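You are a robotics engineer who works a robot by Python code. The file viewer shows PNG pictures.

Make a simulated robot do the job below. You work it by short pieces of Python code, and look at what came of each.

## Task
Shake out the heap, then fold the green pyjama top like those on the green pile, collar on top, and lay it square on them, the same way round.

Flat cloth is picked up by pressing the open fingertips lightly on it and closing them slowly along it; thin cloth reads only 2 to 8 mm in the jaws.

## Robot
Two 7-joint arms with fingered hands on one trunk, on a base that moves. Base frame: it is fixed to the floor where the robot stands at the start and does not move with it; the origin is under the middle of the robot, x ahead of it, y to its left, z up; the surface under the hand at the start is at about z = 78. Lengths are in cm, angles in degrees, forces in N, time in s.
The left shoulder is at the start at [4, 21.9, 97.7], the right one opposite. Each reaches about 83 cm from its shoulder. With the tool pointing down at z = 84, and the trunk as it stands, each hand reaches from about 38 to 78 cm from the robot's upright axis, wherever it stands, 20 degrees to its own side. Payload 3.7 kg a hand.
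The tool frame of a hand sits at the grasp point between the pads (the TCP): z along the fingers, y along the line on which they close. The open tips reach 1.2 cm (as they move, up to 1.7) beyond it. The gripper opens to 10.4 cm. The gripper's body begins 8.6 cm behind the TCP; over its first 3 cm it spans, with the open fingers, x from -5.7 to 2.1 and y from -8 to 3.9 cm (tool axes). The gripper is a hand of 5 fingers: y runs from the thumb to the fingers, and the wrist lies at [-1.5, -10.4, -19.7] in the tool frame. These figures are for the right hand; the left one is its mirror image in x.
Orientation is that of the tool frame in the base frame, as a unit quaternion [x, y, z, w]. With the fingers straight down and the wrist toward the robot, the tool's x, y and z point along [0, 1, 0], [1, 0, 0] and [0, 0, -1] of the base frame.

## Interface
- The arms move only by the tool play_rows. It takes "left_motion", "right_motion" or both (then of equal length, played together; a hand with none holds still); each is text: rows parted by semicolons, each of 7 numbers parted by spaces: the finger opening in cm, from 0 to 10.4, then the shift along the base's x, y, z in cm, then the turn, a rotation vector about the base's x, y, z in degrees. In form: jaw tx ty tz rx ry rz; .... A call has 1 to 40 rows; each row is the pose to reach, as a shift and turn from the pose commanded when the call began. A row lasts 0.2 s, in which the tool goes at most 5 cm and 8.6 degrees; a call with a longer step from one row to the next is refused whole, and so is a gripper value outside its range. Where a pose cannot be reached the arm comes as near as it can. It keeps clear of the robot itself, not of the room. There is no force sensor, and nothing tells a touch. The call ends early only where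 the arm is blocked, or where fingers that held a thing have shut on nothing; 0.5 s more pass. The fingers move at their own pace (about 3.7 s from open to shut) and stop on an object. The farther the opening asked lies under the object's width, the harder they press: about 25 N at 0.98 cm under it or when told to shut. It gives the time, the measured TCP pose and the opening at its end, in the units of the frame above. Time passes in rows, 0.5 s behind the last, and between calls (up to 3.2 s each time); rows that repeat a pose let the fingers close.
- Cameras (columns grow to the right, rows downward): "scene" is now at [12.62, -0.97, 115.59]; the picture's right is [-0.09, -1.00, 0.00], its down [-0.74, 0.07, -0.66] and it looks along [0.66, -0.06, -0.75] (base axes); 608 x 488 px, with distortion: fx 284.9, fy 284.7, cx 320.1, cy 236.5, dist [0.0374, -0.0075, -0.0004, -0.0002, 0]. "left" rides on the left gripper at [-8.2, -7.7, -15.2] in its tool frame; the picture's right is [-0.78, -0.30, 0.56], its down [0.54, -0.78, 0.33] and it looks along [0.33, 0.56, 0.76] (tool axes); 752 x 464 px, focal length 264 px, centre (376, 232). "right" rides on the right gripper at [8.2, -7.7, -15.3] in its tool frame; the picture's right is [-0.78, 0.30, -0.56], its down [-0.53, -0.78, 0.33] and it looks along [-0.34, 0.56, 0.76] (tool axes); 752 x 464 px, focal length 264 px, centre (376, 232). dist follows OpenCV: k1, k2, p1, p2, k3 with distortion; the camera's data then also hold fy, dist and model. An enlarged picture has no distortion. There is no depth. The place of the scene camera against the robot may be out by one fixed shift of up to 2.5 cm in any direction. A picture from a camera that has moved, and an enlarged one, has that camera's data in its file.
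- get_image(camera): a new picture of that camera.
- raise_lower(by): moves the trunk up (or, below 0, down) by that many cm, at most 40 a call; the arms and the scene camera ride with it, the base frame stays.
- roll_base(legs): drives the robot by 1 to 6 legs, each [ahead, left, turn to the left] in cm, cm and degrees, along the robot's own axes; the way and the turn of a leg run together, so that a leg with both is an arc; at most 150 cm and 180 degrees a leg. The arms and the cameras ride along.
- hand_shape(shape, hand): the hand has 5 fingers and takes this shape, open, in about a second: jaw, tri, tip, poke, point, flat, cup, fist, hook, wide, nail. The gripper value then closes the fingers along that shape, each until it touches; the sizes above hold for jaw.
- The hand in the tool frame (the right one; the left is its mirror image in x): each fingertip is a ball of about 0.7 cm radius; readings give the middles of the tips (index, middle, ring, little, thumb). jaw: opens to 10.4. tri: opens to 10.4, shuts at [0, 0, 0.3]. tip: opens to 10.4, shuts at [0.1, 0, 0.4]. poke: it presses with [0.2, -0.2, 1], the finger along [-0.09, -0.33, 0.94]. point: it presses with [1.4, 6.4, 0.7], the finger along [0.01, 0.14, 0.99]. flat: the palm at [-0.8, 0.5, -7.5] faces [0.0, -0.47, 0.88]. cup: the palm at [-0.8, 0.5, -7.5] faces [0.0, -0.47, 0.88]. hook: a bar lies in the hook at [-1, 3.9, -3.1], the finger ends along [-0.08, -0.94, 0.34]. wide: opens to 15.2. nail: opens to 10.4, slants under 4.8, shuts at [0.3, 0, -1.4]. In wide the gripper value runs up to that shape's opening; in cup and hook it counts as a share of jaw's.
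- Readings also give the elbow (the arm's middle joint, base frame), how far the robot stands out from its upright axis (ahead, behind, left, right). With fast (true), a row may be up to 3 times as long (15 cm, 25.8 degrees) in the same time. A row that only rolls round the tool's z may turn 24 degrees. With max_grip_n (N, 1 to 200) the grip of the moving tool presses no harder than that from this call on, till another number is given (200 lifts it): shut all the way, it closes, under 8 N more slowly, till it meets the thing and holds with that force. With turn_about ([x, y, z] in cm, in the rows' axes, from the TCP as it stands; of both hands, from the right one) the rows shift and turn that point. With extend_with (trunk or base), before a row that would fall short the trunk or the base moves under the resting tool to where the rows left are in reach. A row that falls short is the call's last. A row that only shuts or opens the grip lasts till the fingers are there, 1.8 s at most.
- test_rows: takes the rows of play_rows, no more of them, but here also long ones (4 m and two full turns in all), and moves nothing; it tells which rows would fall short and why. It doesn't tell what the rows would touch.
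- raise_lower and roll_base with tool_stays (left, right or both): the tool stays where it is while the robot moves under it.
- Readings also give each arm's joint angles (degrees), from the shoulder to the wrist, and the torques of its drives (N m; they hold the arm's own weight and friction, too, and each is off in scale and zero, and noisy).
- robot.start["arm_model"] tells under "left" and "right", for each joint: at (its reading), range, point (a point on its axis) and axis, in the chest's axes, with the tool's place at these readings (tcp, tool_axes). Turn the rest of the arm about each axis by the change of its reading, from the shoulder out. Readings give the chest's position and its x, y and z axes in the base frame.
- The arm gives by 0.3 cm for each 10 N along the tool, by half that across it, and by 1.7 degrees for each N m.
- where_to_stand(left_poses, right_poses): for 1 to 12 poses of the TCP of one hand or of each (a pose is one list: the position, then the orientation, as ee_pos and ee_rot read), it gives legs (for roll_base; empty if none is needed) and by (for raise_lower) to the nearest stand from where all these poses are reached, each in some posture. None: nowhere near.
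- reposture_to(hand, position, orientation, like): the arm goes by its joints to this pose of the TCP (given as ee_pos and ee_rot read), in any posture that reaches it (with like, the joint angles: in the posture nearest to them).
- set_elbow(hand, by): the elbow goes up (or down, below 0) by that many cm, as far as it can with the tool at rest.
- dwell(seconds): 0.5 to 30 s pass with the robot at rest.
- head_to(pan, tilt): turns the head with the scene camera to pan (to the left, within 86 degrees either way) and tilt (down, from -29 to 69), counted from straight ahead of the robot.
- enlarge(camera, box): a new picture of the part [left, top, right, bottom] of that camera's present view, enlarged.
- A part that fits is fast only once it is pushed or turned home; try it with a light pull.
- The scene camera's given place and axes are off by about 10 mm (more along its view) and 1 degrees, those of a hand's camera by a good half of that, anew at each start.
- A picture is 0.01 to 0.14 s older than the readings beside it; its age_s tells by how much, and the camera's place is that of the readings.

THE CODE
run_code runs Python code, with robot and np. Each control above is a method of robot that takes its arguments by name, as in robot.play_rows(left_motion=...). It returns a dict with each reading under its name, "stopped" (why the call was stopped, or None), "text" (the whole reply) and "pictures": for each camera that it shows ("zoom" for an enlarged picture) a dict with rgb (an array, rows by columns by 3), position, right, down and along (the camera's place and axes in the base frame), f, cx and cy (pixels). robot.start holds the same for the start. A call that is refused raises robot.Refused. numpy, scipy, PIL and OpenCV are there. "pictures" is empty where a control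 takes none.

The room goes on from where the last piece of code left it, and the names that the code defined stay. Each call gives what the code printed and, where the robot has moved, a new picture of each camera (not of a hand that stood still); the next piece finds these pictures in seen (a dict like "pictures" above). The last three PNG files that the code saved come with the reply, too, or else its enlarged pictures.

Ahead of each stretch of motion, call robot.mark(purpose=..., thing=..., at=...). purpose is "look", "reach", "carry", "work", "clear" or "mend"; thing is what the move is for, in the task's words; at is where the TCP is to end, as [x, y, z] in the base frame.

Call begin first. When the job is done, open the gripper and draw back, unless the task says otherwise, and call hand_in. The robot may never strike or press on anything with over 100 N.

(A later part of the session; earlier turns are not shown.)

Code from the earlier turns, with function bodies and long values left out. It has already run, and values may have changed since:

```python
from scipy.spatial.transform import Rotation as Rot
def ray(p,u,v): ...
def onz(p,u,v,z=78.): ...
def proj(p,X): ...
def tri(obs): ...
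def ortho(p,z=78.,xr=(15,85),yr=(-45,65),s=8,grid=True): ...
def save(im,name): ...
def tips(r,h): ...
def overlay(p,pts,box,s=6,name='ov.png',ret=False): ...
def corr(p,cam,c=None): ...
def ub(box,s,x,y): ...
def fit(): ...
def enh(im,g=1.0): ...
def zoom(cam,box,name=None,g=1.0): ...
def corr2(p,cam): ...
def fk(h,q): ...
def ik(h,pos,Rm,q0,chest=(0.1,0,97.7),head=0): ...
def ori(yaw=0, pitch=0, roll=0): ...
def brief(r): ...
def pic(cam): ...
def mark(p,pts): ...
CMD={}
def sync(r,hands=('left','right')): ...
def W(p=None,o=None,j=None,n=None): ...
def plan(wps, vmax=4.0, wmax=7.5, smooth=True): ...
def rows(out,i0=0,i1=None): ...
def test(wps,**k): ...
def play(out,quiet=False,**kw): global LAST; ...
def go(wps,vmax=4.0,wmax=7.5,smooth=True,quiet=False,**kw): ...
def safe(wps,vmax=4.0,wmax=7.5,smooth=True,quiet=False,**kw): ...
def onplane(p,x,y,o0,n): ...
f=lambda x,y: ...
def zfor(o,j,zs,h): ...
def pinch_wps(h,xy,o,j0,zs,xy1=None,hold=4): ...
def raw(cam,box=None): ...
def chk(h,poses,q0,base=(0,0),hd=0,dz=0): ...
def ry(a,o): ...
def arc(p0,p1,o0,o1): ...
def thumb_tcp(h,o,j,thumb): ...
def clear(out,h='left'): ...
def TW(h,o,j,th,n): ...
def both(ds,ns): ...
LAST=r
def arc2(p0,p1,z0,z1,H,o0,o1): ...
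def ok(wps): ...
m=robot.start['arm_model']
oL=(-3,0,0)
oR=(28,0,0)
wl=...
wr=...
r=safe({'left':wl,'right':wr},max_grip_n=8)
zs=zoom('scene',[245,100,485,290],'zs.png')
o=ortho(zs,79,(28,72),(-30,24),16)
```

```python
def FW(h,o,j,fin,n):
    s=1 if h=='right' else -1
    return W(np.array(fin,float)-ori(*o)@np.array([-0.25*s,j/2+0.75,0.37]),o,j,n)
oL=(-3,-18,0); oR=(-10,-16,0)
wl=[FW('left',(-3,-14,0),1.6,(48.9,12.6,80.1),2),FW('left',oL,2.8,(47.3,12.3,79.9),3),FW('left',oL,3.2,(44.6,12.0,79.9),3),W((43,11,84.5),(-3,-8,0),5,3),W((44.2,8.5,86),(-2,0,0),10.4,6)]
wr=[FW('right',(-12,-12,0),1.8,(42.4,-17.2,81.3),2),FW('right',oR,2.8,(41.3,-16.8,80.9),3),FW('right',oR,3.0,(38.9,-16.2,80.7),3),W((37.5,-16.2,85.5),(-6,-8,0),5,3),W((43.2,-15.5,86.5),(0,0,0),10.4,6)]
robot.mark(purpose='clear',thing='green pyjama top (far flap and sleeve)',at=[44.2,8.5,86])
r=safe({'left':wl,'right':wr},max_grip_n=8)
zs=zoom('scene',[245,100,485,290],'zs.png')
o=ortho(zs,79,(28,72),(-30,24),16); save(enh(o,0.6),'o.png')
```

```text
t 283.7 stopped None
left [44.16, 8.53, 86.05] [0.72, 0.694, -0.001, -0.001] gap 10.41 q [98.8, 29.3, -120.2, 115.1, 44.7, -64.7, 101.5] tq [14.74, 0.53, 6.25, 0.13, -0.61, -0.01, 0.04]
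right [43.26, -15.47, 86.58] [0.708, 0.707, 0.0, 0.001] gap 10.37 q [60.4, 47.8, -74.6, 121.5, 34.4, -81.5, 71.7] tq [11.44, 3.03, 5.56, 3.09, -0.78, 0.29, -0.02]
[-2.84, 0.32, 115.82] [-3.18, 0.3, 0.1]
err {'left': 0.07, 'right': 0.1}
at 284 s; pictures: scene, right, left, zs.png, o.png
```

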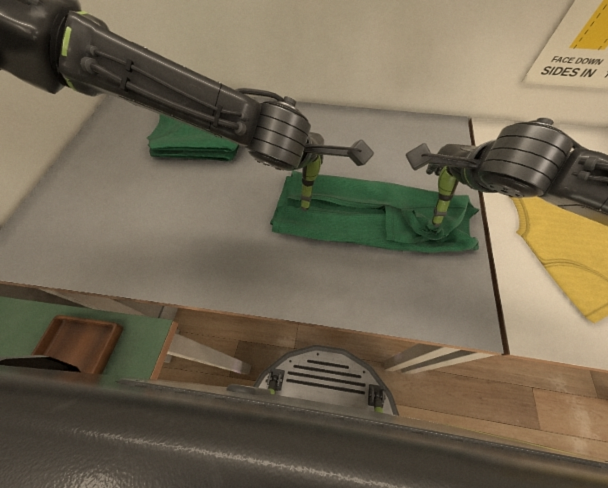

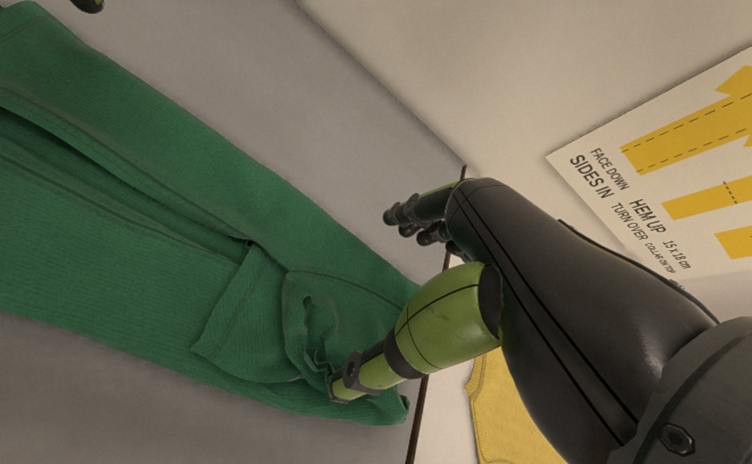

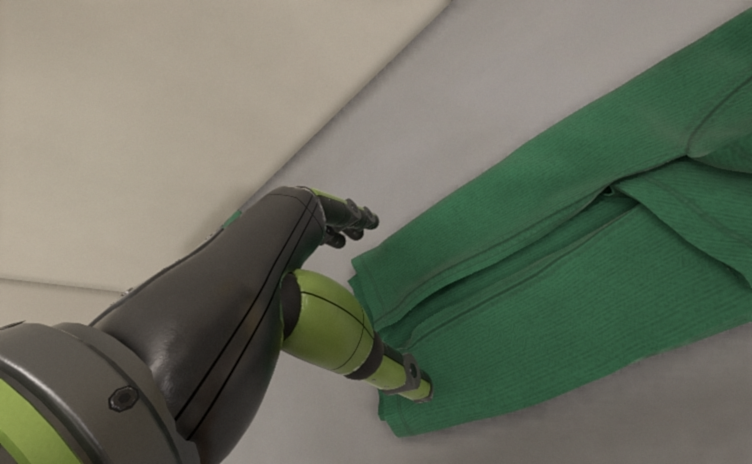

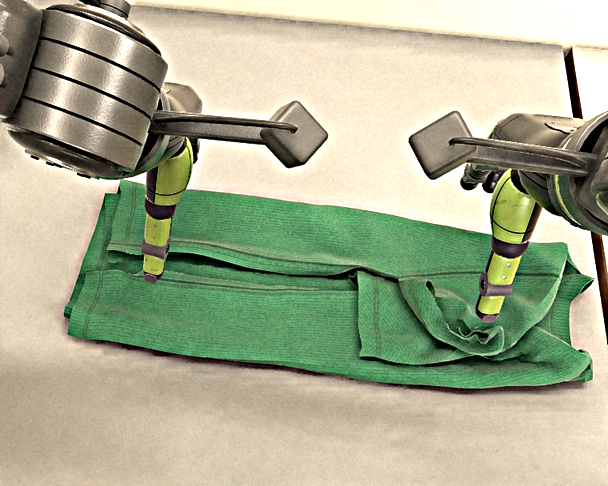

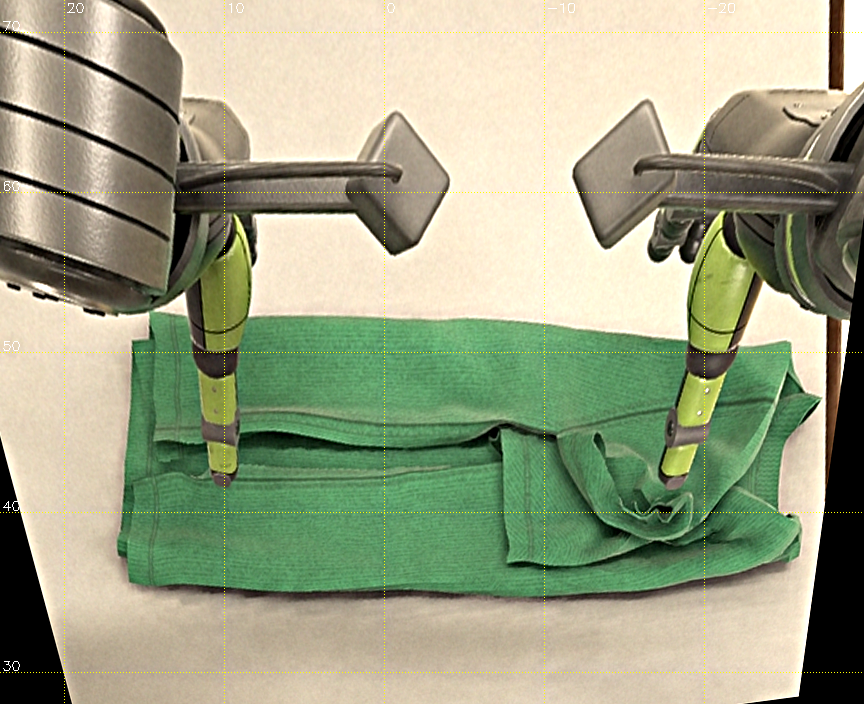

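```python
zs2=zoom('scene',[378,180,488,265],'zs2.png'); zr=zoom('right',[180,220,430,440],'zr.png')
ps=pic('scene'); pl=pic('left'); pr=pic('right')
zl=zoom('left',[330,220,470,445],'zl.png')
```

```text
at 284 s; pictures: zs2.png, zr.png, zl.png
```

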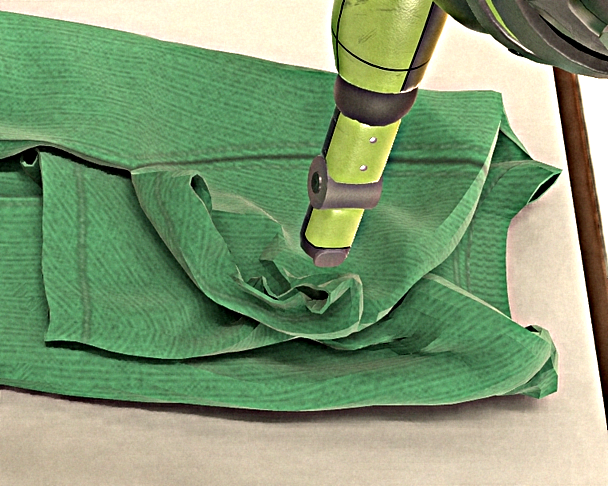

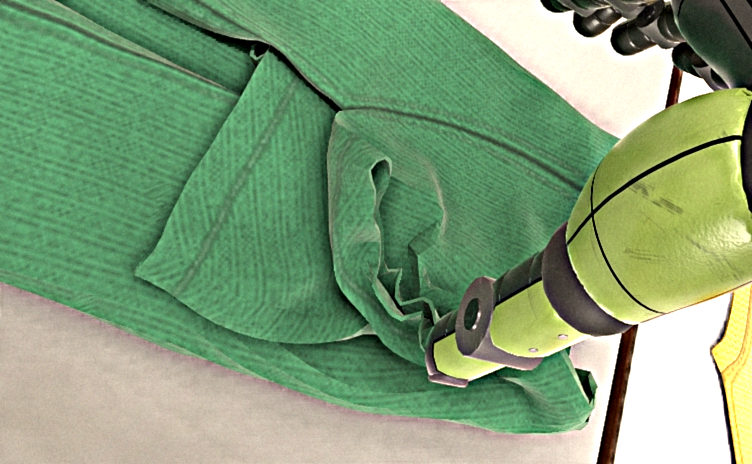

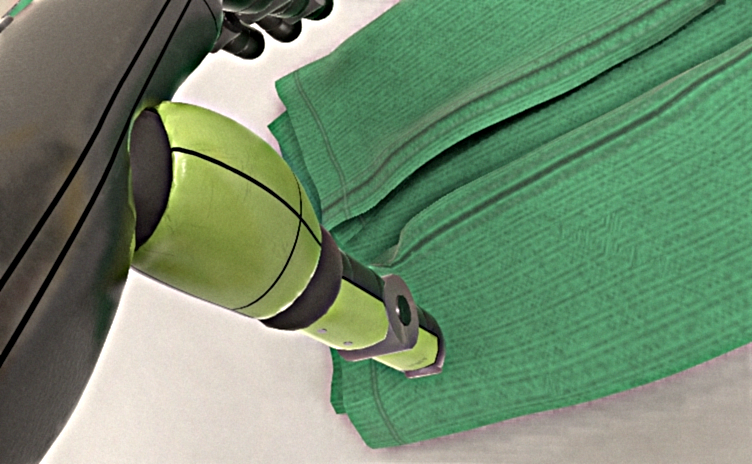

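```python
print(tri([(zs2,199,175),(zr,383,159)]),tri([(zs2,135,168),(zr,340,110)]),tri([(zs2,500,92),(pr,420,286)]))
for o in [(-22,-20,0),(-15,-18,0),(-5,-18,0)]:
    wr=[FW('right',o,7.5,(46.5,-16.5,83),4),FW('right',o,6.5,(44,-15.8,81.1),2),FW('right',o,5.5,(40,-14.3,81.0),3),FW('right',o,5.5,(36,-12.8,80.7),3),FW('right',o,6.5,(35.5,-12.8,84),2),W((43.3,-15,83.5),(0,-2,0),10.4,6)]
    print(o,ok({'right':wr}))
```

```text
(array([ 40.84, -11.88,  84.66]), [0.17, 0.17]) (array([ 42.32, -10.3 ,  82.53]), [0.24, 0.24]) (array([ 48.89, -24.26,  80.62]), [0.34, 0.34])
(-22, -20, 0) ['every row is in reach']
(-15, -18, 0) ['every row is in reach']
(-5, -18, 0) ['every row is in reach']
at 284 s; pictures: scene
```

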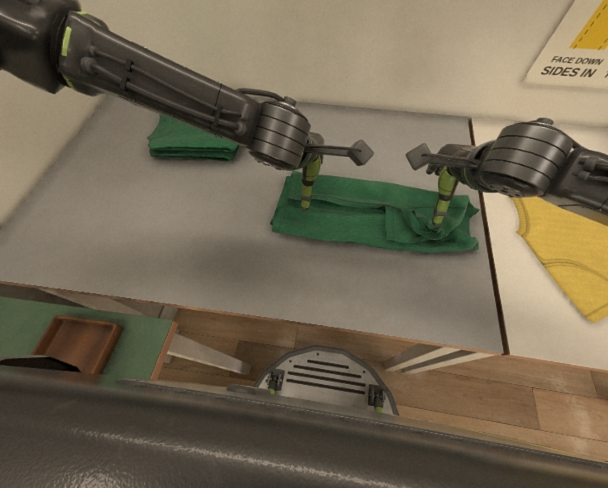

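```python
zl2=zoom('left',[590,100,752,300],'zl2.png')
print('armpit',tri([(zs2,135,168),(pl,688,156)]))
print('ncuff',tri([(zs2,28,155),(pl,609,190)]))
print('hem far flap',tri([(zs,120,180),(pl,351,260)]),'hem far body',tri([(zs,105,194),(pl,348,280)]),'hem near flap',tri([(zs,68,335),(pl,397,436)]))
```

```text
armpit (array([ 43.18, -10.32,  81.32]), [0.06, 0.06])
ncuff (array([44.03, -6.66, 80.38]), [0.08, 0.08])
hem far flap (array([52.51, 14.71, 79.07]), [0.12, 0.12]) hem far body (array([50.34, 15.66, 79.42]), [0.09, 0.09]) hem near flap (array([35.92, 16.06, 78.47]), [0.08, 0.08])
at 284 s; pictures: zl2.png
```

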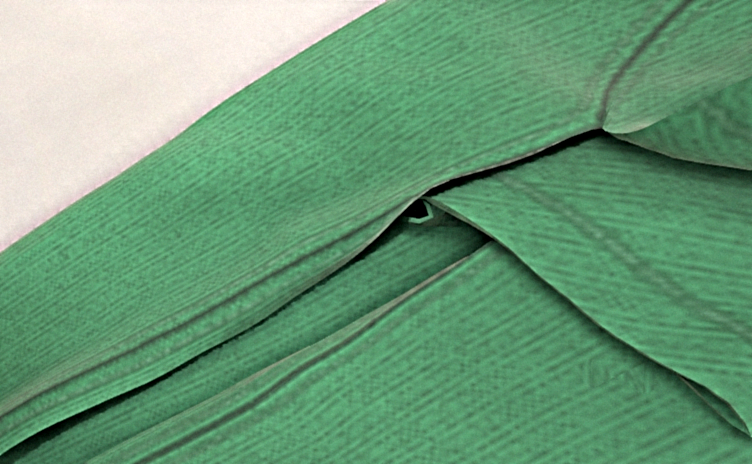

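```python
o=(-20,-20,0)
wr=[FW('right',o,7.5,(46.5,-15.4,84),4),FW('right',o,6.5,(44.3,-14.8,82.0),2),FW('right',o,5.8,(40.3,-13.4,81.7),3),FW('right',o,5.8,(36.2,-12.0,80.9),3),FW('right',o,6.5,(35.3,-12,84.5),2),W((43.0,-15.5,85),(0,-2,0),10.4,6)]
robot.mark(purpose='work',thing='green pyjama top (smooth the far cuff)',at=[43,-15.5,85])
r=safe({'right':wr},max_grip_n=8)
zs=zoom('scene',[245,100,485,290],'zs.png'); zr=zoom('right',[180,220,430,440],'zr.png')
o=ortho(zs,79,(28,72),(-30,24),16); save(enh(o,0.6),'o.png')
```

```text
t 288.9 stopped None
left [44.18, 8.57, 86.05] [0.72, 0.694, -0.001, -0.001] gap 10.41 q [98.7, 29.3, -120.3, 115.1, 44.6, -64.7, 101.4] tq [14.31, 0.39, 6.47, 0.35, -0.64, -0.11, 0.06]
right [42.97, -15.45, 85.04] [0.708, 0.706, -0.01, -0.013] gap 10.3 q [63.7, 48.2, -80.5, 119.8, 36.1, -78.3, 74.1] tq [11.63, 1.98, 5.77, 3.22, -0.8, 0.11, 0.12]
[-2.84, 0.32, 115.85] [-3.18, 0.3, 0.1]
err {'right': 0.07}
at 289 s; pictures: scene, right, zs.png, zr.png, o.png
```

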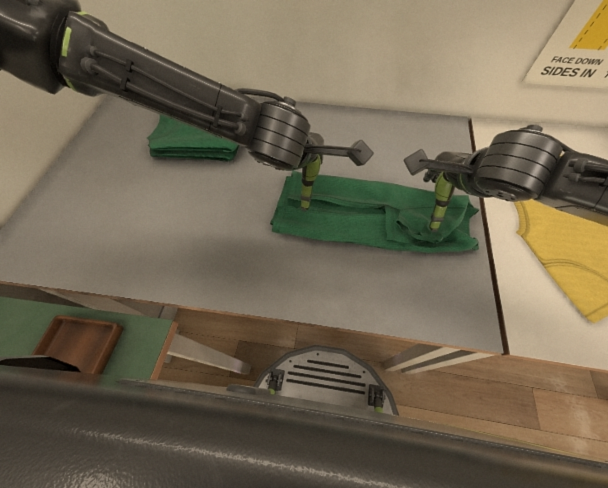

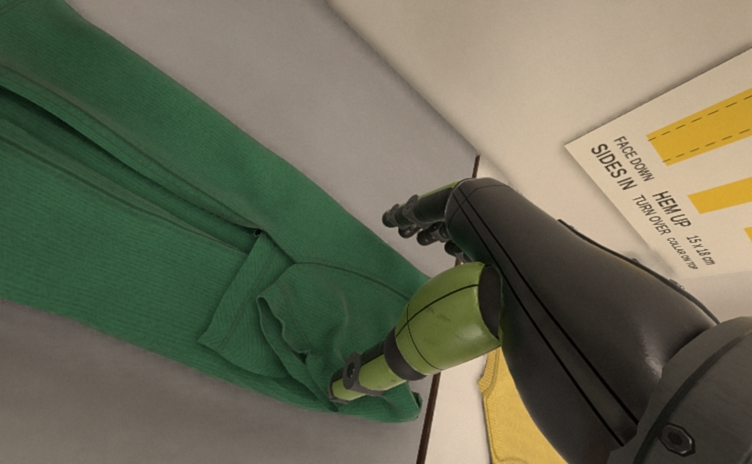

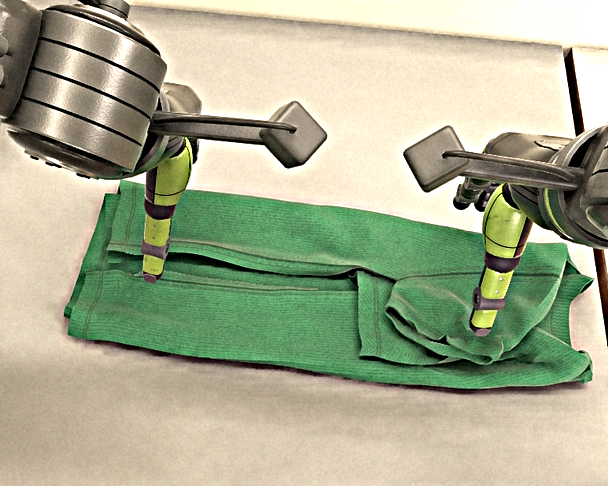

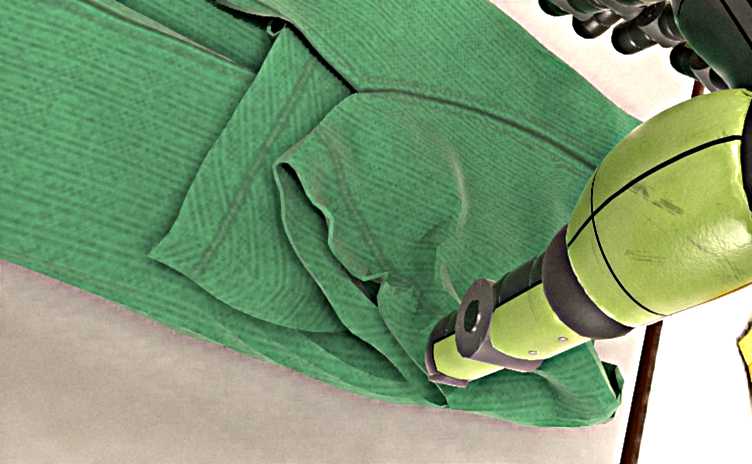

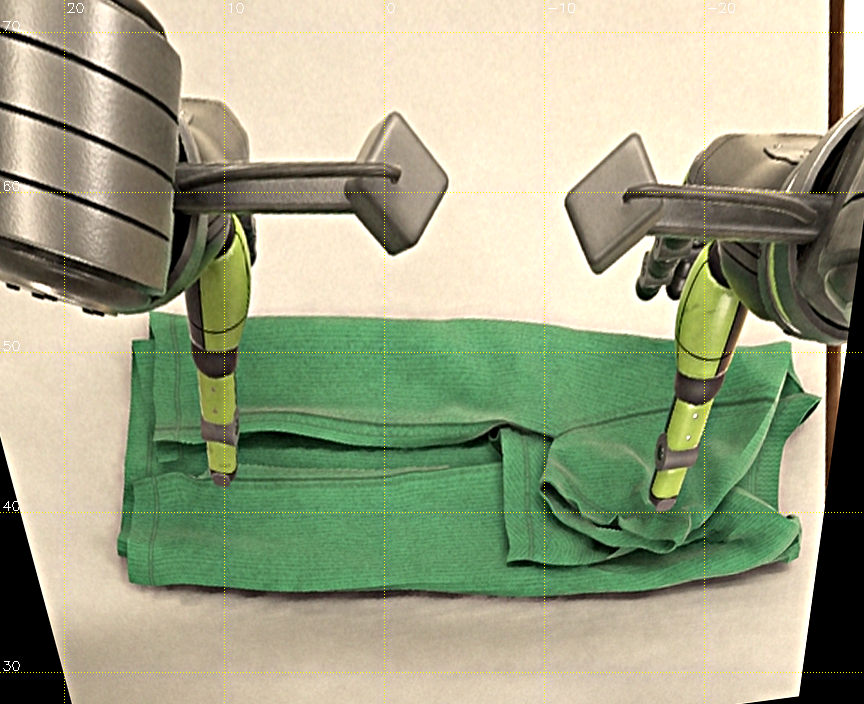

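```python
print(LAST['text'][-1500:])
def wrist(h,p,o):
    s=1 if h=='right' else -1
    return np.array(p)+ori(*o)@np.array([-1.5*s,-10.4,-19.7])
def shoulder(h,base,hd,z):
    s=-1 if h=='right' else 1
    c,sn=np.cos(np.radians(hd)),np.sin(np.radians(hd))
    return np.array([base[0]+4.1*c-s*21.9*sn,base[1]+4.1*sn+s*21.9*c,z])
for h in ('left','right'):
    P=np.array(m[h]['point']); print(h,np.linalg.norm(P[3]-P[1]),np.linalg.norm(P[5]-P[3]),np.linalg.norm(P[6]-P[5]),np.linalg.norm(np.array(m[h]['tcp'])-P[5]))
    print((np.array(m[h]['tool_axes'])@(P[5]-np.array(m[h]['tcp']))).round(1))
```

```text
t: 288.9
left_ee_pos: [44.18, 8.57, 86.05]
left_ee_rot: [0.72, 0.694, -0.001, -0.001]
left_finger_gap: 10.41
left_shape: jaw
left_fingertips: [[-0.6, 5.72, 0.28], [1.06, 5.94, 0.42], [2.77, 5.9, 0.0], [4.32, 5.68, -1.84], [0.02, -5.92, 0.2]]
left_joint angles: [98.7, 29.3, -120.3, 115.1, 44.6, -64.7, 101.4]
left_joint torques: [14.31, 0.39, 6.47, 0.35, -0.64, -0.11, 0.06]
left_elbow: [29.21, 36.3, 119.19]
right_ee_pos: [42.97, -15.45, 85.04]
right_ee_rot: [0.708, 0.706, -0.01, -0.013]
right_finger_gap: 10.3
right_shape: jaw
right_fingertips: [[0.63, 5.68, 0.24], [-1.03, 5.84, 0.39], [-2.81, 5.96, 0.05], [-4.22, 5.24, -1.72], [-0.03, -5.82, 0.17]]
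right_joint angles: [63.7, 48.2, -80.5, 119.8, 36.1, -78.3, 74.1]
right_joint torques: [11.63, 1.98, 5.77, 3.22, -0.8, 0.11, 0.12]
right_elbow: [21.31, -43.89, 106.21]
right joints allow a turn about the tool's z of: [110.0, -220.0]
trunk travel left (down, up): [-39.6, 7.6]
robot x, y, heading: [-3.18, 0.3, 0.1]
stands out: [55.0, 35.0, 43.0, 51.0]
chest position: [-2.84, 0.32, 115.85]
chest axes: [[1.0, -0.0005, -0.0022], [0.0005, 1.0, 0.0004], [0.0022, -0.0004, 1.0]]
head pan, tilt: [8.0, 60.1]
left 31.786207700825216 29.352906159356692 5.49838158006517 22.370303976477384
[  1.5 -10.4 -19.7]
right 31.78438767697122 29.343588737576052 5.500236358557692 22.36431085457363
[ -1.5 -10.4 -19.7]
at 289 s; pictures: none, as the robot has not moved
```

```python
for base in [(4,4),(3,3)]:
  for zc in (100,106):
    print('base',base,'chest',zc)
    for hd in (15,20,25,30,35):
        sl=shoulder('left',base,hd,zc); sr=shoulder('right',base,hd,zc)
        L=[round(np.linalg.norm(wrist('left',(55,50,86),o)-sl),1) for o in [(-30,20,0),(-45,10,0),(-45,25,0),(-60,10,0),(-60,25,0),(-75,0,0),(-86,-10,0)]]
        R=[round(np.linalg.norm(wrist('right',(66.5,51,86),o)-sr),1) for o in [(50,35,0),(50,45,0),(60,35,0),(60,45,0),(75,35,0),(75,45,0),(75,40,-20)]]
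        print(hd,'L',np.array(L),'R',np.array(R))
```

```text
base (4, 4) chest 100
15 L [51.4 56.1 55.7 59.7 60.2 62.1 62.3] R [65.7 64.5 66.3 65.2 68.5 67.6 66.5]
20 L [53.1 57.8 57.3 61.4 61.9 63.8 64.1] R [63.9 62.8 64.5 63.3 66.7 65.7 64.6]
25 L [54.8 59.5 59.  63.1 63.6 65.6 65.9] R [62.1 60.9 62.6 61.5 64.8 63.8 62.7]
30 L [56.6 61.4 60.7 65.  65.4 67.5 67.8] R [60.2 59.1 60.7 59.6 62.8 61.9 60.8]
35 L [58.5 63.3 62.6 66.8 67.2 69.4 69.7] R [58.3 57.2 58.8 57.7 60.9 60.  58.9]
base (4, 4) chest 106
15 L [51.7 56.1 56.  59.6 60.6 61.8 61.9] R [66.3 65.5 66.9 66.1 69.1 68.5 67.2]
20 L [53.3 57.7 57.6 61.3 62.2 63.5 63.7] R [64.5 63.8 65.1 64.3 67.3 66.7 65.4]
25 L [55.  59.5 59.3 63.1 63.9 65.4 65.5] R [62.7 62.  63.2 62.5 65.4 64.8 63.6]
30 L [56.8 61.3 61.1 64.9 65.7 67.2 67.4] R [60.9 60.1 61.4 60.6 63.5 62.9 61.7]
35 L [58.7 63.2 62.9 66.8 67.5 69.2 69.4] R [59.  58.3 59.4 58.7 61.6 61.  59.8]
base (3, 3) chest 100
15 L [52.8 57.5 57.1 61.1 61.7 63.4 63.7] R [67.1 65.9 67.7 66.6 69.9 69.  67.9]
20 L [54.5 59.2 58.7 62.7 63.3 65.2 65.4] R [65.3 64.2 65.9 64.7 68.1 67.1 66. ]
25 L [56.2 60.9 60.4 64.5 65.  67.  67.3] R [63.5 62.3 64.  62.9 66.2 65.2 64.2]
30 L [58.  62.8 62.2 66.3 66.8 68.9 69.2] R [61.6 60.5 62.1 61.  64.3 63.3 62.2]
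35 L [59.9 64.7 64.  68.2 68.6 70.8 71.1] R [59.7 58.6 60.2 59.1 62.3 61.4 60.3]
base (3, 3) chest 106
15 L [53.1 57.5 57.4 61.  62.  63.2 63.3] R [67.7 66.9 68.3 67.5 70.5 69.9 68.6]
20 L [54.7 59.1 59.  62.7 63.6 64.9 65. ] R [65.9 65.1 66.5 65.7 68.7 68.  66.8]
25 L [56.4 60.9 60.7 64.5 65.3 66.7 66.9] R [64.1 63.3 64.6 63.9 66.8 66.2 65. ]
30 L [58.2 62.7 62.5 66.3 67.1 68.6 68.8] R [62.2 61.5 62.7 62.  64.9 64.3 63.1]
35 L [60.1 64.6 64.3 68.2 68.9 70.5 70.7] R [60.4 59.6 60.8 60.1 63.  62.4 61.2]
at 289 s; pictures: none, as the robot has not moved
```

```python
robot.mark(purpose='reach',thing='green pyjama top (press on both flaps)',at=[43.9,8.5,79.7])
r=safe({'left':[W((43.9,8.5,81.5),(-2,0,0),10.4,2),W((43.9,8.5,79.7),(-2,0,0),10.4,3)],'right':[W((43.1,-15.3,81.5),(0,-2,0),10.4,2),W((43.1,-15.3,79.3),(0,-2,0),10.4,3)]},max_grip_n=8)
print(tips(r,'left').round(2)); print(tips(r,'right').round(2))
```

```text
t 290.4 stopped None
left [43.84, 8.52, 79.91] [0.72, 0.694, 0.001, 0.001] gap 10.37 q [90.2, 27.3, -122.9, 110.6, 34.8, -62.9, 105.9] tq [12.49, 0.4, 4.62, 0.47, -0.33, -0.11, 0.08]
right [43.04, -15.22, 79.54] [0.707, 0.707, -0.009, -0.011] gap 10.3 q [57.4, 46.2, -83.0, 114.7, 28.3, -72.8, 75.7] tq [10.45, 2.17, 4.34, 2.45, -0.51, 0.16, -0.01]
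[-2.95, 0.29, 115.89] [-3.18, 0.3, 0.1]
err {'left': 0.22, 'right': 0.26}
[[49.53  7.71 79.65]
 [49.82  9.36 79.51]
 [49.84 11.07 79.93]
 [49.67 12.63 81.77]
 [37.93  8.76 79.69]]
[[ 48.71 -14.59  79.14]
 [ 48.89 -16.33  78.96]
 [ 49.   -18.03  79.31]
 [ 48.33 -19.44  81.1 ]
 [ 36.98 -15.24  79.47]]
at 290 s; pictures: scene, right, left
```

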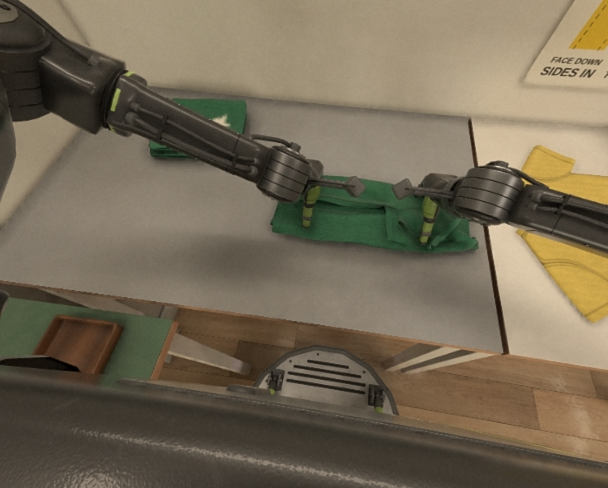

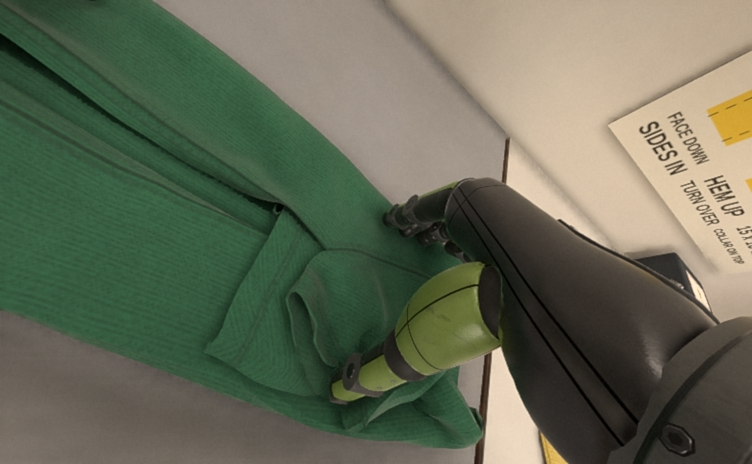

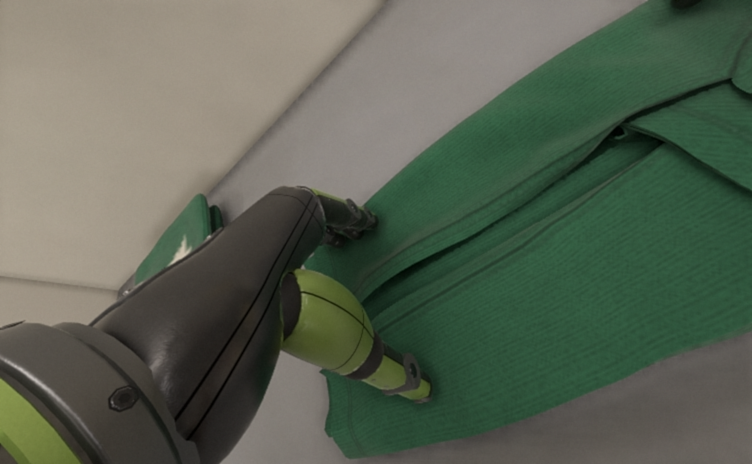

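```python
robot.mark(purpose='carry',thing='green pyjama top (slide in line with the pile)',at=[62,14.5,79.8])
r=safe({'left':[W((49.9,10.5,79.7),None,None,7)],'right':[W((49.5,-13.3,79.3),None,None,7)]},max_grip_n=8)
zs=zoom('scene',[235,100,475,290])
o=ortho(zs,79,(28,72),(-30,24),16); save(enh(o,0.6),'o.png')
```

```text
t 292.7 stopped None
left [49.9, 10.49, 79.95] [0.721, 0.693, 0.002, 0.002] gap 10.26 q [91.0, 27.4, -122.9, 98.7, 40.2, -53.3, 96.8] tq [13.82, 0.08, 5.02, -0.28, -0.28, -0.04, 0.03]
right [49.46, -13.22, 79.49] [0.708, 0.706, -0.011, -0.011] gap 9.12 q [61.3, 37.6, -82.2, 99.6, 32.9, -69.0, 69.8] tq [12.23, 2.05, 4.92, 3.1, -0.49, 0.32, 0.09]
[-2.92, 0.31, 115.93] [-3.18, 0.3, 0.1]
err {'left': 0.25, 'right': 0.21}
at 293 s; pictures: scene, right, left, o.png
```

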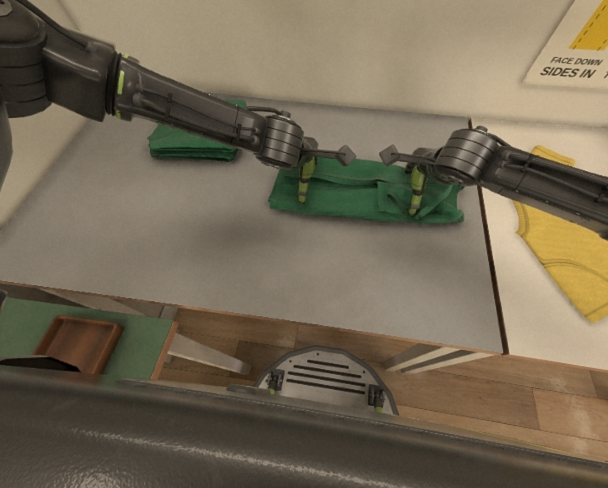

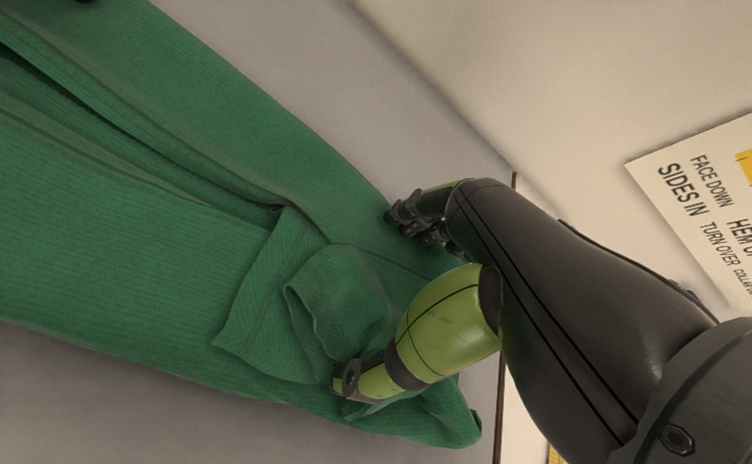

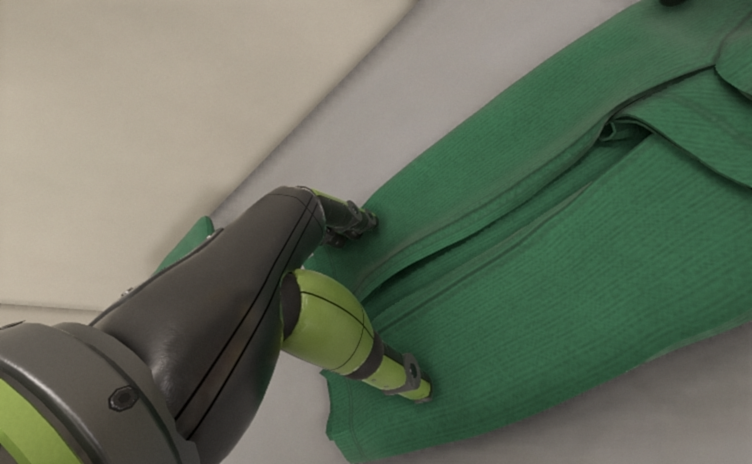

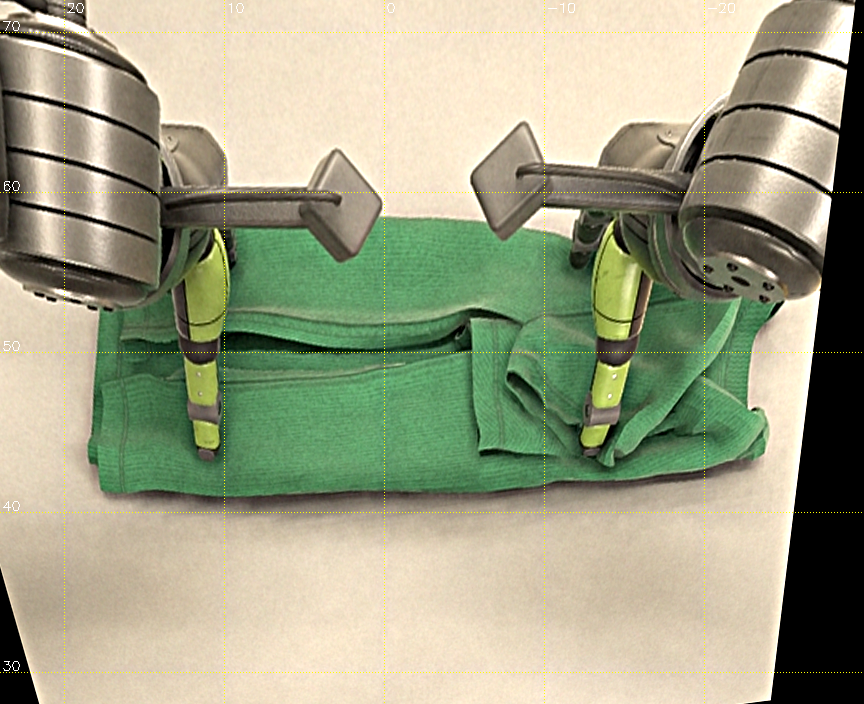

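```python
wl=[W((62,14.5,79.8),None,None,13),W(n=1),W((62,14.5,84),None,None,2),W((59,18,90),(-22,8,0),7,4)]
wr=[W((62.3,-9.3,79.3),None,None,13),W(n=1),W((62.3,-9.3,84),None,None,2),W((62,-5,90),(25,6,0),7,4)]
r=safe({'left':wl,'right':wr},max_grip_n=8)
zs=zoom('scene',[225,85,465,275],'zs.png')
o=ortho(zs,79,(46,80),(-26,32),15); save(enh(o,0.6),'o.png')
```

```text
t 300.4 stopped None
left [58.92, 18.03, 90.04] [0.827, 0.557, 0.039, 0.058] gap 6.88 q [100.1, 40.4, -119.9, 87.7, 65.9, -28.1, 45.5] tq [15.96, -0.96, 7.29, -0.73, -0.27, 0.69, 0.03]
right [61.95, -4.92, 90.02] [0.538, 0.841, 0.044, 0.027] gap 7.03 q [74.4, 22.7, -77.1, 72.5, 54.8, -52.8, 29.3] tq [17.38, 0.54, 6.12, 2.11, -0.27, 0.77, 0.02]
[-2.72, 0.44, 115.91] [-3.18, 0.3, 0.1]
err {'left': 0.09, 'right': 0.1}
at 300 s; pictures: scene, right, left, zs.png, o.png
```

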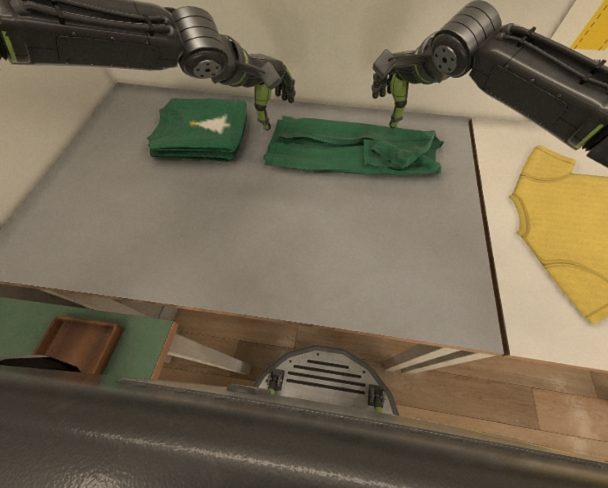

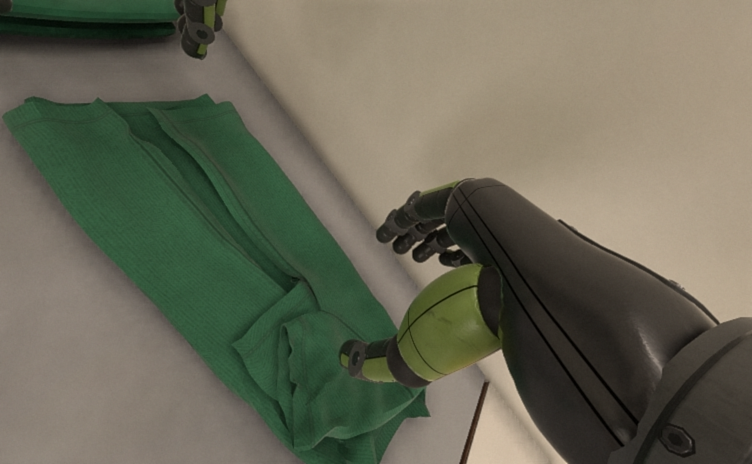

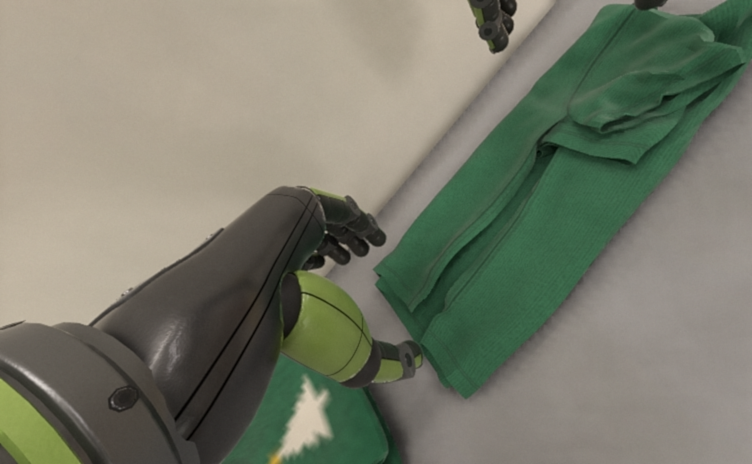

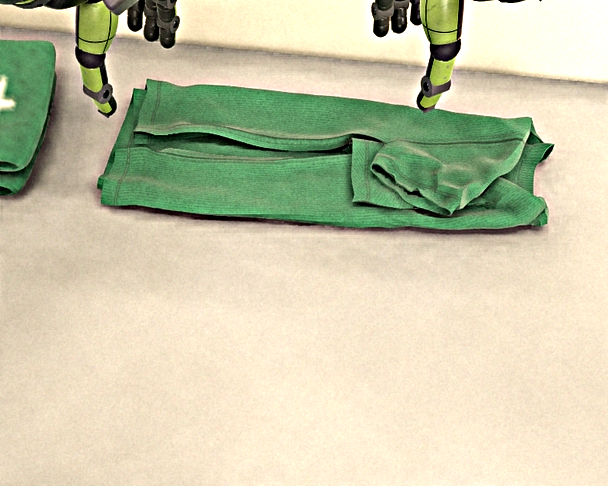

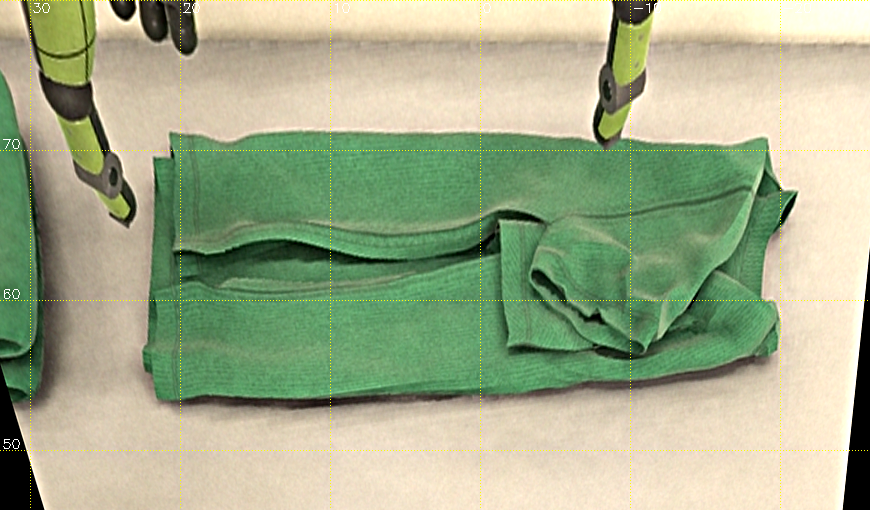

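```python
import re
def dry(h,poses,j=0):
    s=[]
    for p,o in poses:
        R=o if isinstance(o,Rot) else Rot.from_matrix(ori(*o))
        rv=np.degrees((R*CMD[h]['R'].inv()).as_rotvec()); s.append(' '.join('%.2f'%x for x in [j,*(np.array(p)-CMD[h]['p']),*rv]))
    return robot.test_rows(**{h+'_motion':'; '.join(s)})['text'].split('\n')[0]
for z in (105,95,88,80,72):
    for y in (0,):
        o=(130,80,0)
        xs=np.arange(26,-3,-1.0)
        poses=[((45,-10,92),(70,40,0)),((32,y,z),(110,70,0))]+[((x,y,z),o) for x in xs]
        t=dry('right',poses); mm=re.search(r'row (\d+)',t)
        print(z,y,(xs[int(mm.group(1))-3]+3.18 if mm and int(mm.group(1))>2 else None),re.sub(r'(\d+, )+','',t)[:170])
```

```text
105 0 12.18 right hand would fall short: row 31 (row 20: the arm would meet the robot's body; short by 0.5 cm and 0.0 degrees; no clear posture reaches the last pose from here; it do
95 0 12.18 right hand would fall short: row 31 (row 20: the arm would meet the robot's body; short by 0.4 cm and 0.0 degrees; no clear posture reaches the last pose from here; it do
88 0 5.18 right hand would fall short: row 31 (row 27: the arm would meet the robot's body; short by 0.9 cm and 0.0 degrees; no clear posture reaches the last pose from here; it do
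80 0 None every row is in reach
72 0 None right hand would fall short: row 10 (row 2: the arm is stretched; short by 0.4 cm and 1.0 degrees; another posture of the arm reaches the last pose; with extend_with the
at 300 s; pictures: scene
```

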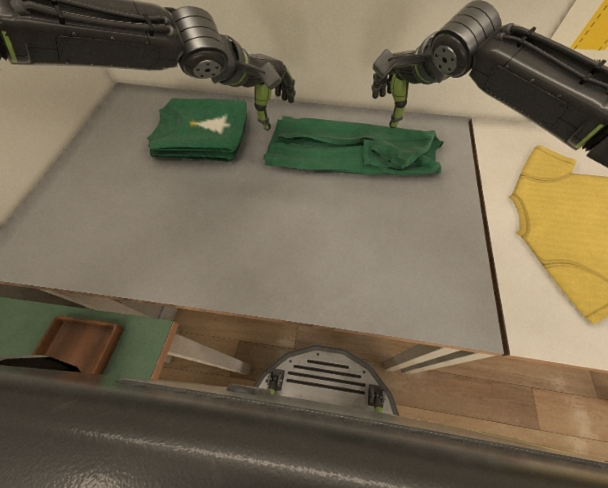

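```python
zb=zoom('scene',[150,290,490,420],'zb.png',0.5)
print(zb['rgb'].shape)
ps=pic('scene')
o=ortho(ps,0,(-20,45),(-50,50),8); save(enh(o,0.3),'o0.png')
```

```text
(486, 608, 3)
at 300 s; pictures: zb.png, o0.png
```

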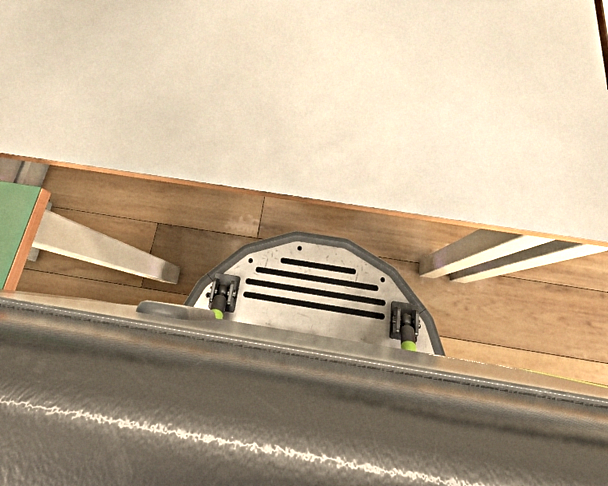

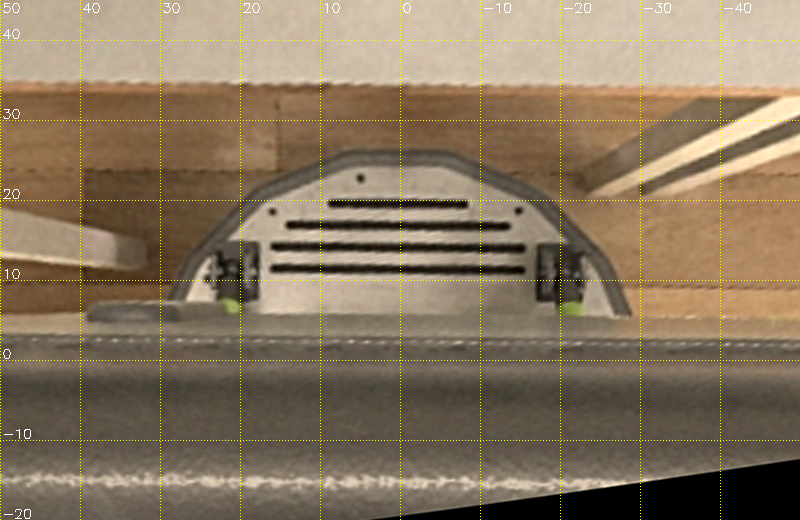

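```python
robot.mark(purpose='reach',thing='green pyjama top (stand so both hands reach the pile)',at=[59,18,90])
r=robot.roll_base(legs=[[8.4,0.95,30]],tool_stays='both'); LAST=r; brief(r); print(r['text'][:300])
sync(r)
```

```text
t 305.2 stopped None
left [59.12, 17.81, 90.0] [0.828, 0.557, 0.037, 0.059] gap 6.88 q [96.2, 3.3, -114.0, 76.2, 75.2, -27.6, 37.0] tq [17.02, 1.33, 6.94, -1.04, -0.23, 0.86, 0.05]
right [62.0, -5.26, 89.99] [0.538, 0.841, 0.045, 0.028] gap 7.07 q [59.2, 83.2, -71.9, 122.8, 43.7, -54.0, 59.4] tq [8.43, 5.12, 5.97, 1.4, -0.6, 0.36, 0.02]
[5.08, 3.35, 115.75] [4.62, 3.42, 29.9]
t: 305.2
left_ee_pos: [59.12, 17.81, 90.0]
left_ee_rot: [0.828, 0.557, 0.037, 0.059]
left_finger_gap: 6.88
left_shape: jaw
left_fingertips: [[-0.6, 4.26, 0.43], [1.19, 4.2, 0.33], [2.71, 4.36, -0.01], [4.24, 4.41, -1.33], [0.0, -4.3, 0.28]]
left_joint angles: [96.2, 3.3, -114.0, 76.2, 75.2, -27.6, 3
at 305 s; pictures: scene, right
```

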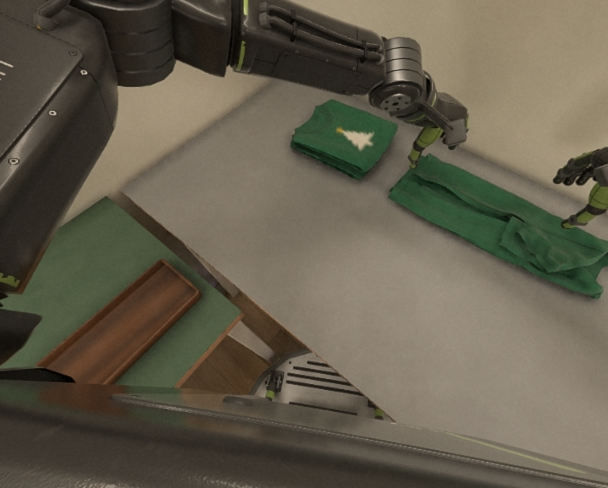

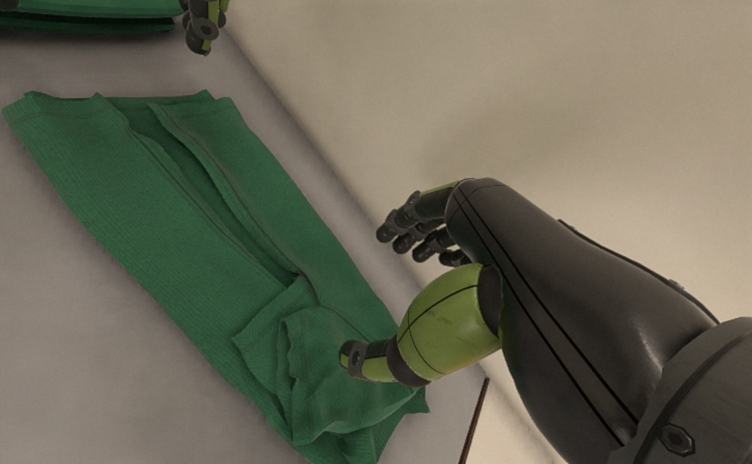

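```python
zp=zoom('scene',[275,80,415,195],'zp.png'); ZP_HI=zp
o=ortho(zp,82.2,(46,78),(22,56),22); save(enh(o,0.6),'o.png')
zs=zoom('scene',[375,130,608,320]); o=ortho(zs,79,(46,80),(-26,32),15); save(enh(o,0.6),'o2.png')
```

```text
at 305 s; pictures: zp.png, o.png, o2.png
```

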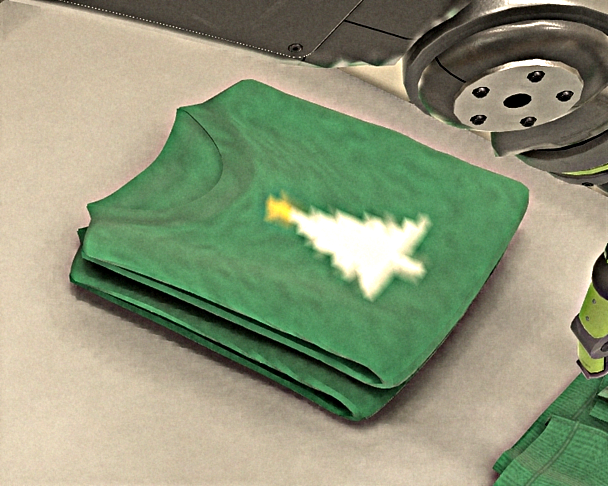

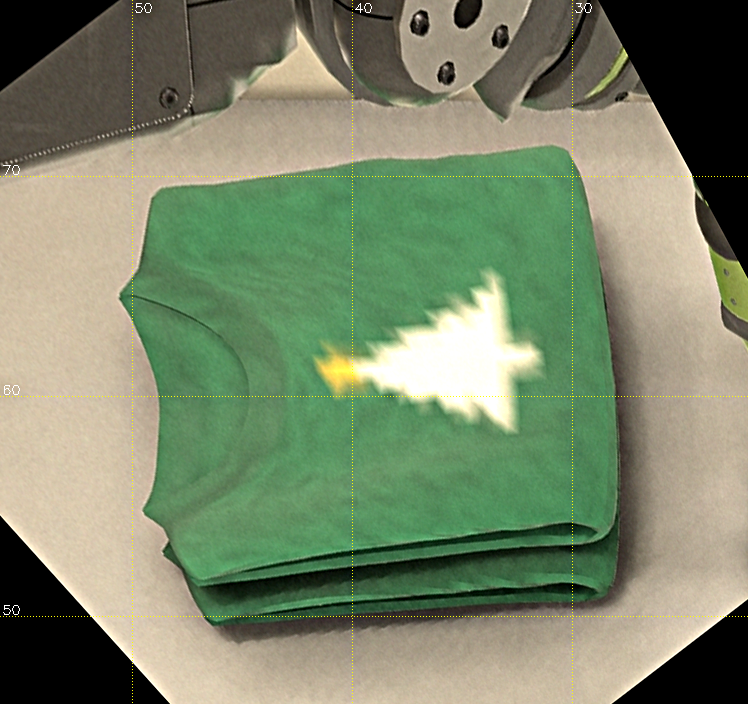

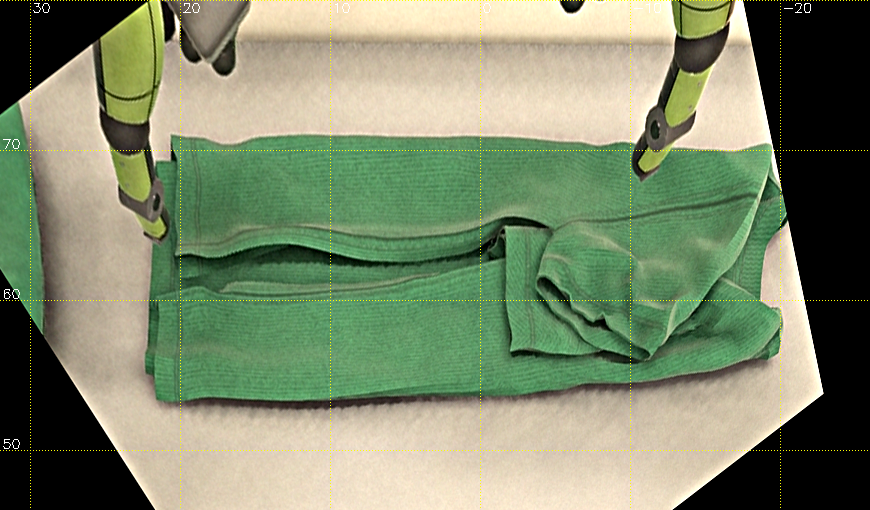

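```python
r=robot.raise_lower(by=-12,tool_stays='both'); LAST=r; brief(r); sync(r)
r=robot.head_to(pan=-6,tilt=42); LAST=r
print(r['left_elbow'],r['right_elbow'])
```

```text
t 307.8 stopped None
left [59.05, 17.8, 90.09] [0.828, 0.557, 0.037, 0.059] gap 6.88 q [106.9, 5.6, -105.8, 77.3, 91.5, -37.9, 26.1] tq [16.47, 1.59, 6.87, -1.94, -0.26, 1.01, 0.09]
right [62.0, -5.22, 90.08] [0.539, 0.841, 0.044, 0.026] gap 7.07 q [75.5, 83.4, -64.0, 123.5, 64.2, -70.1, 47.8] tq [7.51, 3.34, 5.88, 0.64, -0.75, 0.69, 0.08]
[4.95, 3.35, 103.72] [4.62, 3.41, 29.9]
[23.3, 40.6, 112.4] [39.3, -38.11, 103.3]
at 309 s; pictures: scene
```

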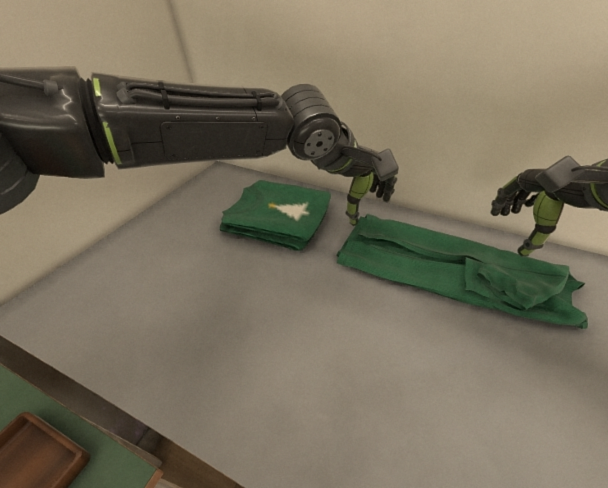

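```python
def dry2(PL,PR,j=2):
    d={}
    for h,poses in (('left',PL),('right',PR)):
        s=[]
        for p,o in poses:
            R=o if isinstance(o,Rot) else Rot.from_matrix(ori(*o))
            rv=np.degrees((R*CMD[h]['R'].inv()).as_rotvec()); s.append(' '.join('%.2f'%x for x in [j,*(np.array(p)-CMD[h]['p']),*rv]))
        d[h+'_motion']='; '.join(s)
    return [l[:260] for l in robot.test_rows(**d)['text'].split('\n') if 'fingertips' not in l]
for yl,yr in [(-65,82),(-60,88),(-70,88),(-55,90)]:
    PL=[((55.8,20.9,84),(yl,3,0)),((55.8,20.9,79.6),(yl,2,0)),((56.4,19.5,79.6),(yl,2,0)),((56.2,23,91),(yl,8,0)),((55.6,35,98),(-55,15,0)),((55,45,84.3),(-48,15,0)),((55,49,84.3),(-38,20,0))]
    PR=[((67.3,20.1,84),(yr,0,0)),((67.3,20.1,79),(yr,-2,0)),((67.1,18.5,79),(yr,-2,0)),((66.9,22.5,91),(yr,10,0)),((66.3,35,98),(76,25,0)),((65.7,45.3,83.9),(70,32,0)),((65.5,49,83.9),(64,38,0))]
    print(yl,yr,dry2(PL,PR,4.3))
```

```text
-65 82 ['every row is in reach']
-60 88 ['every row is in reach']
-70 88 ['every row is in reach']
-55 90 ['every row is in reach']
at 309 s; pictures: scene
```

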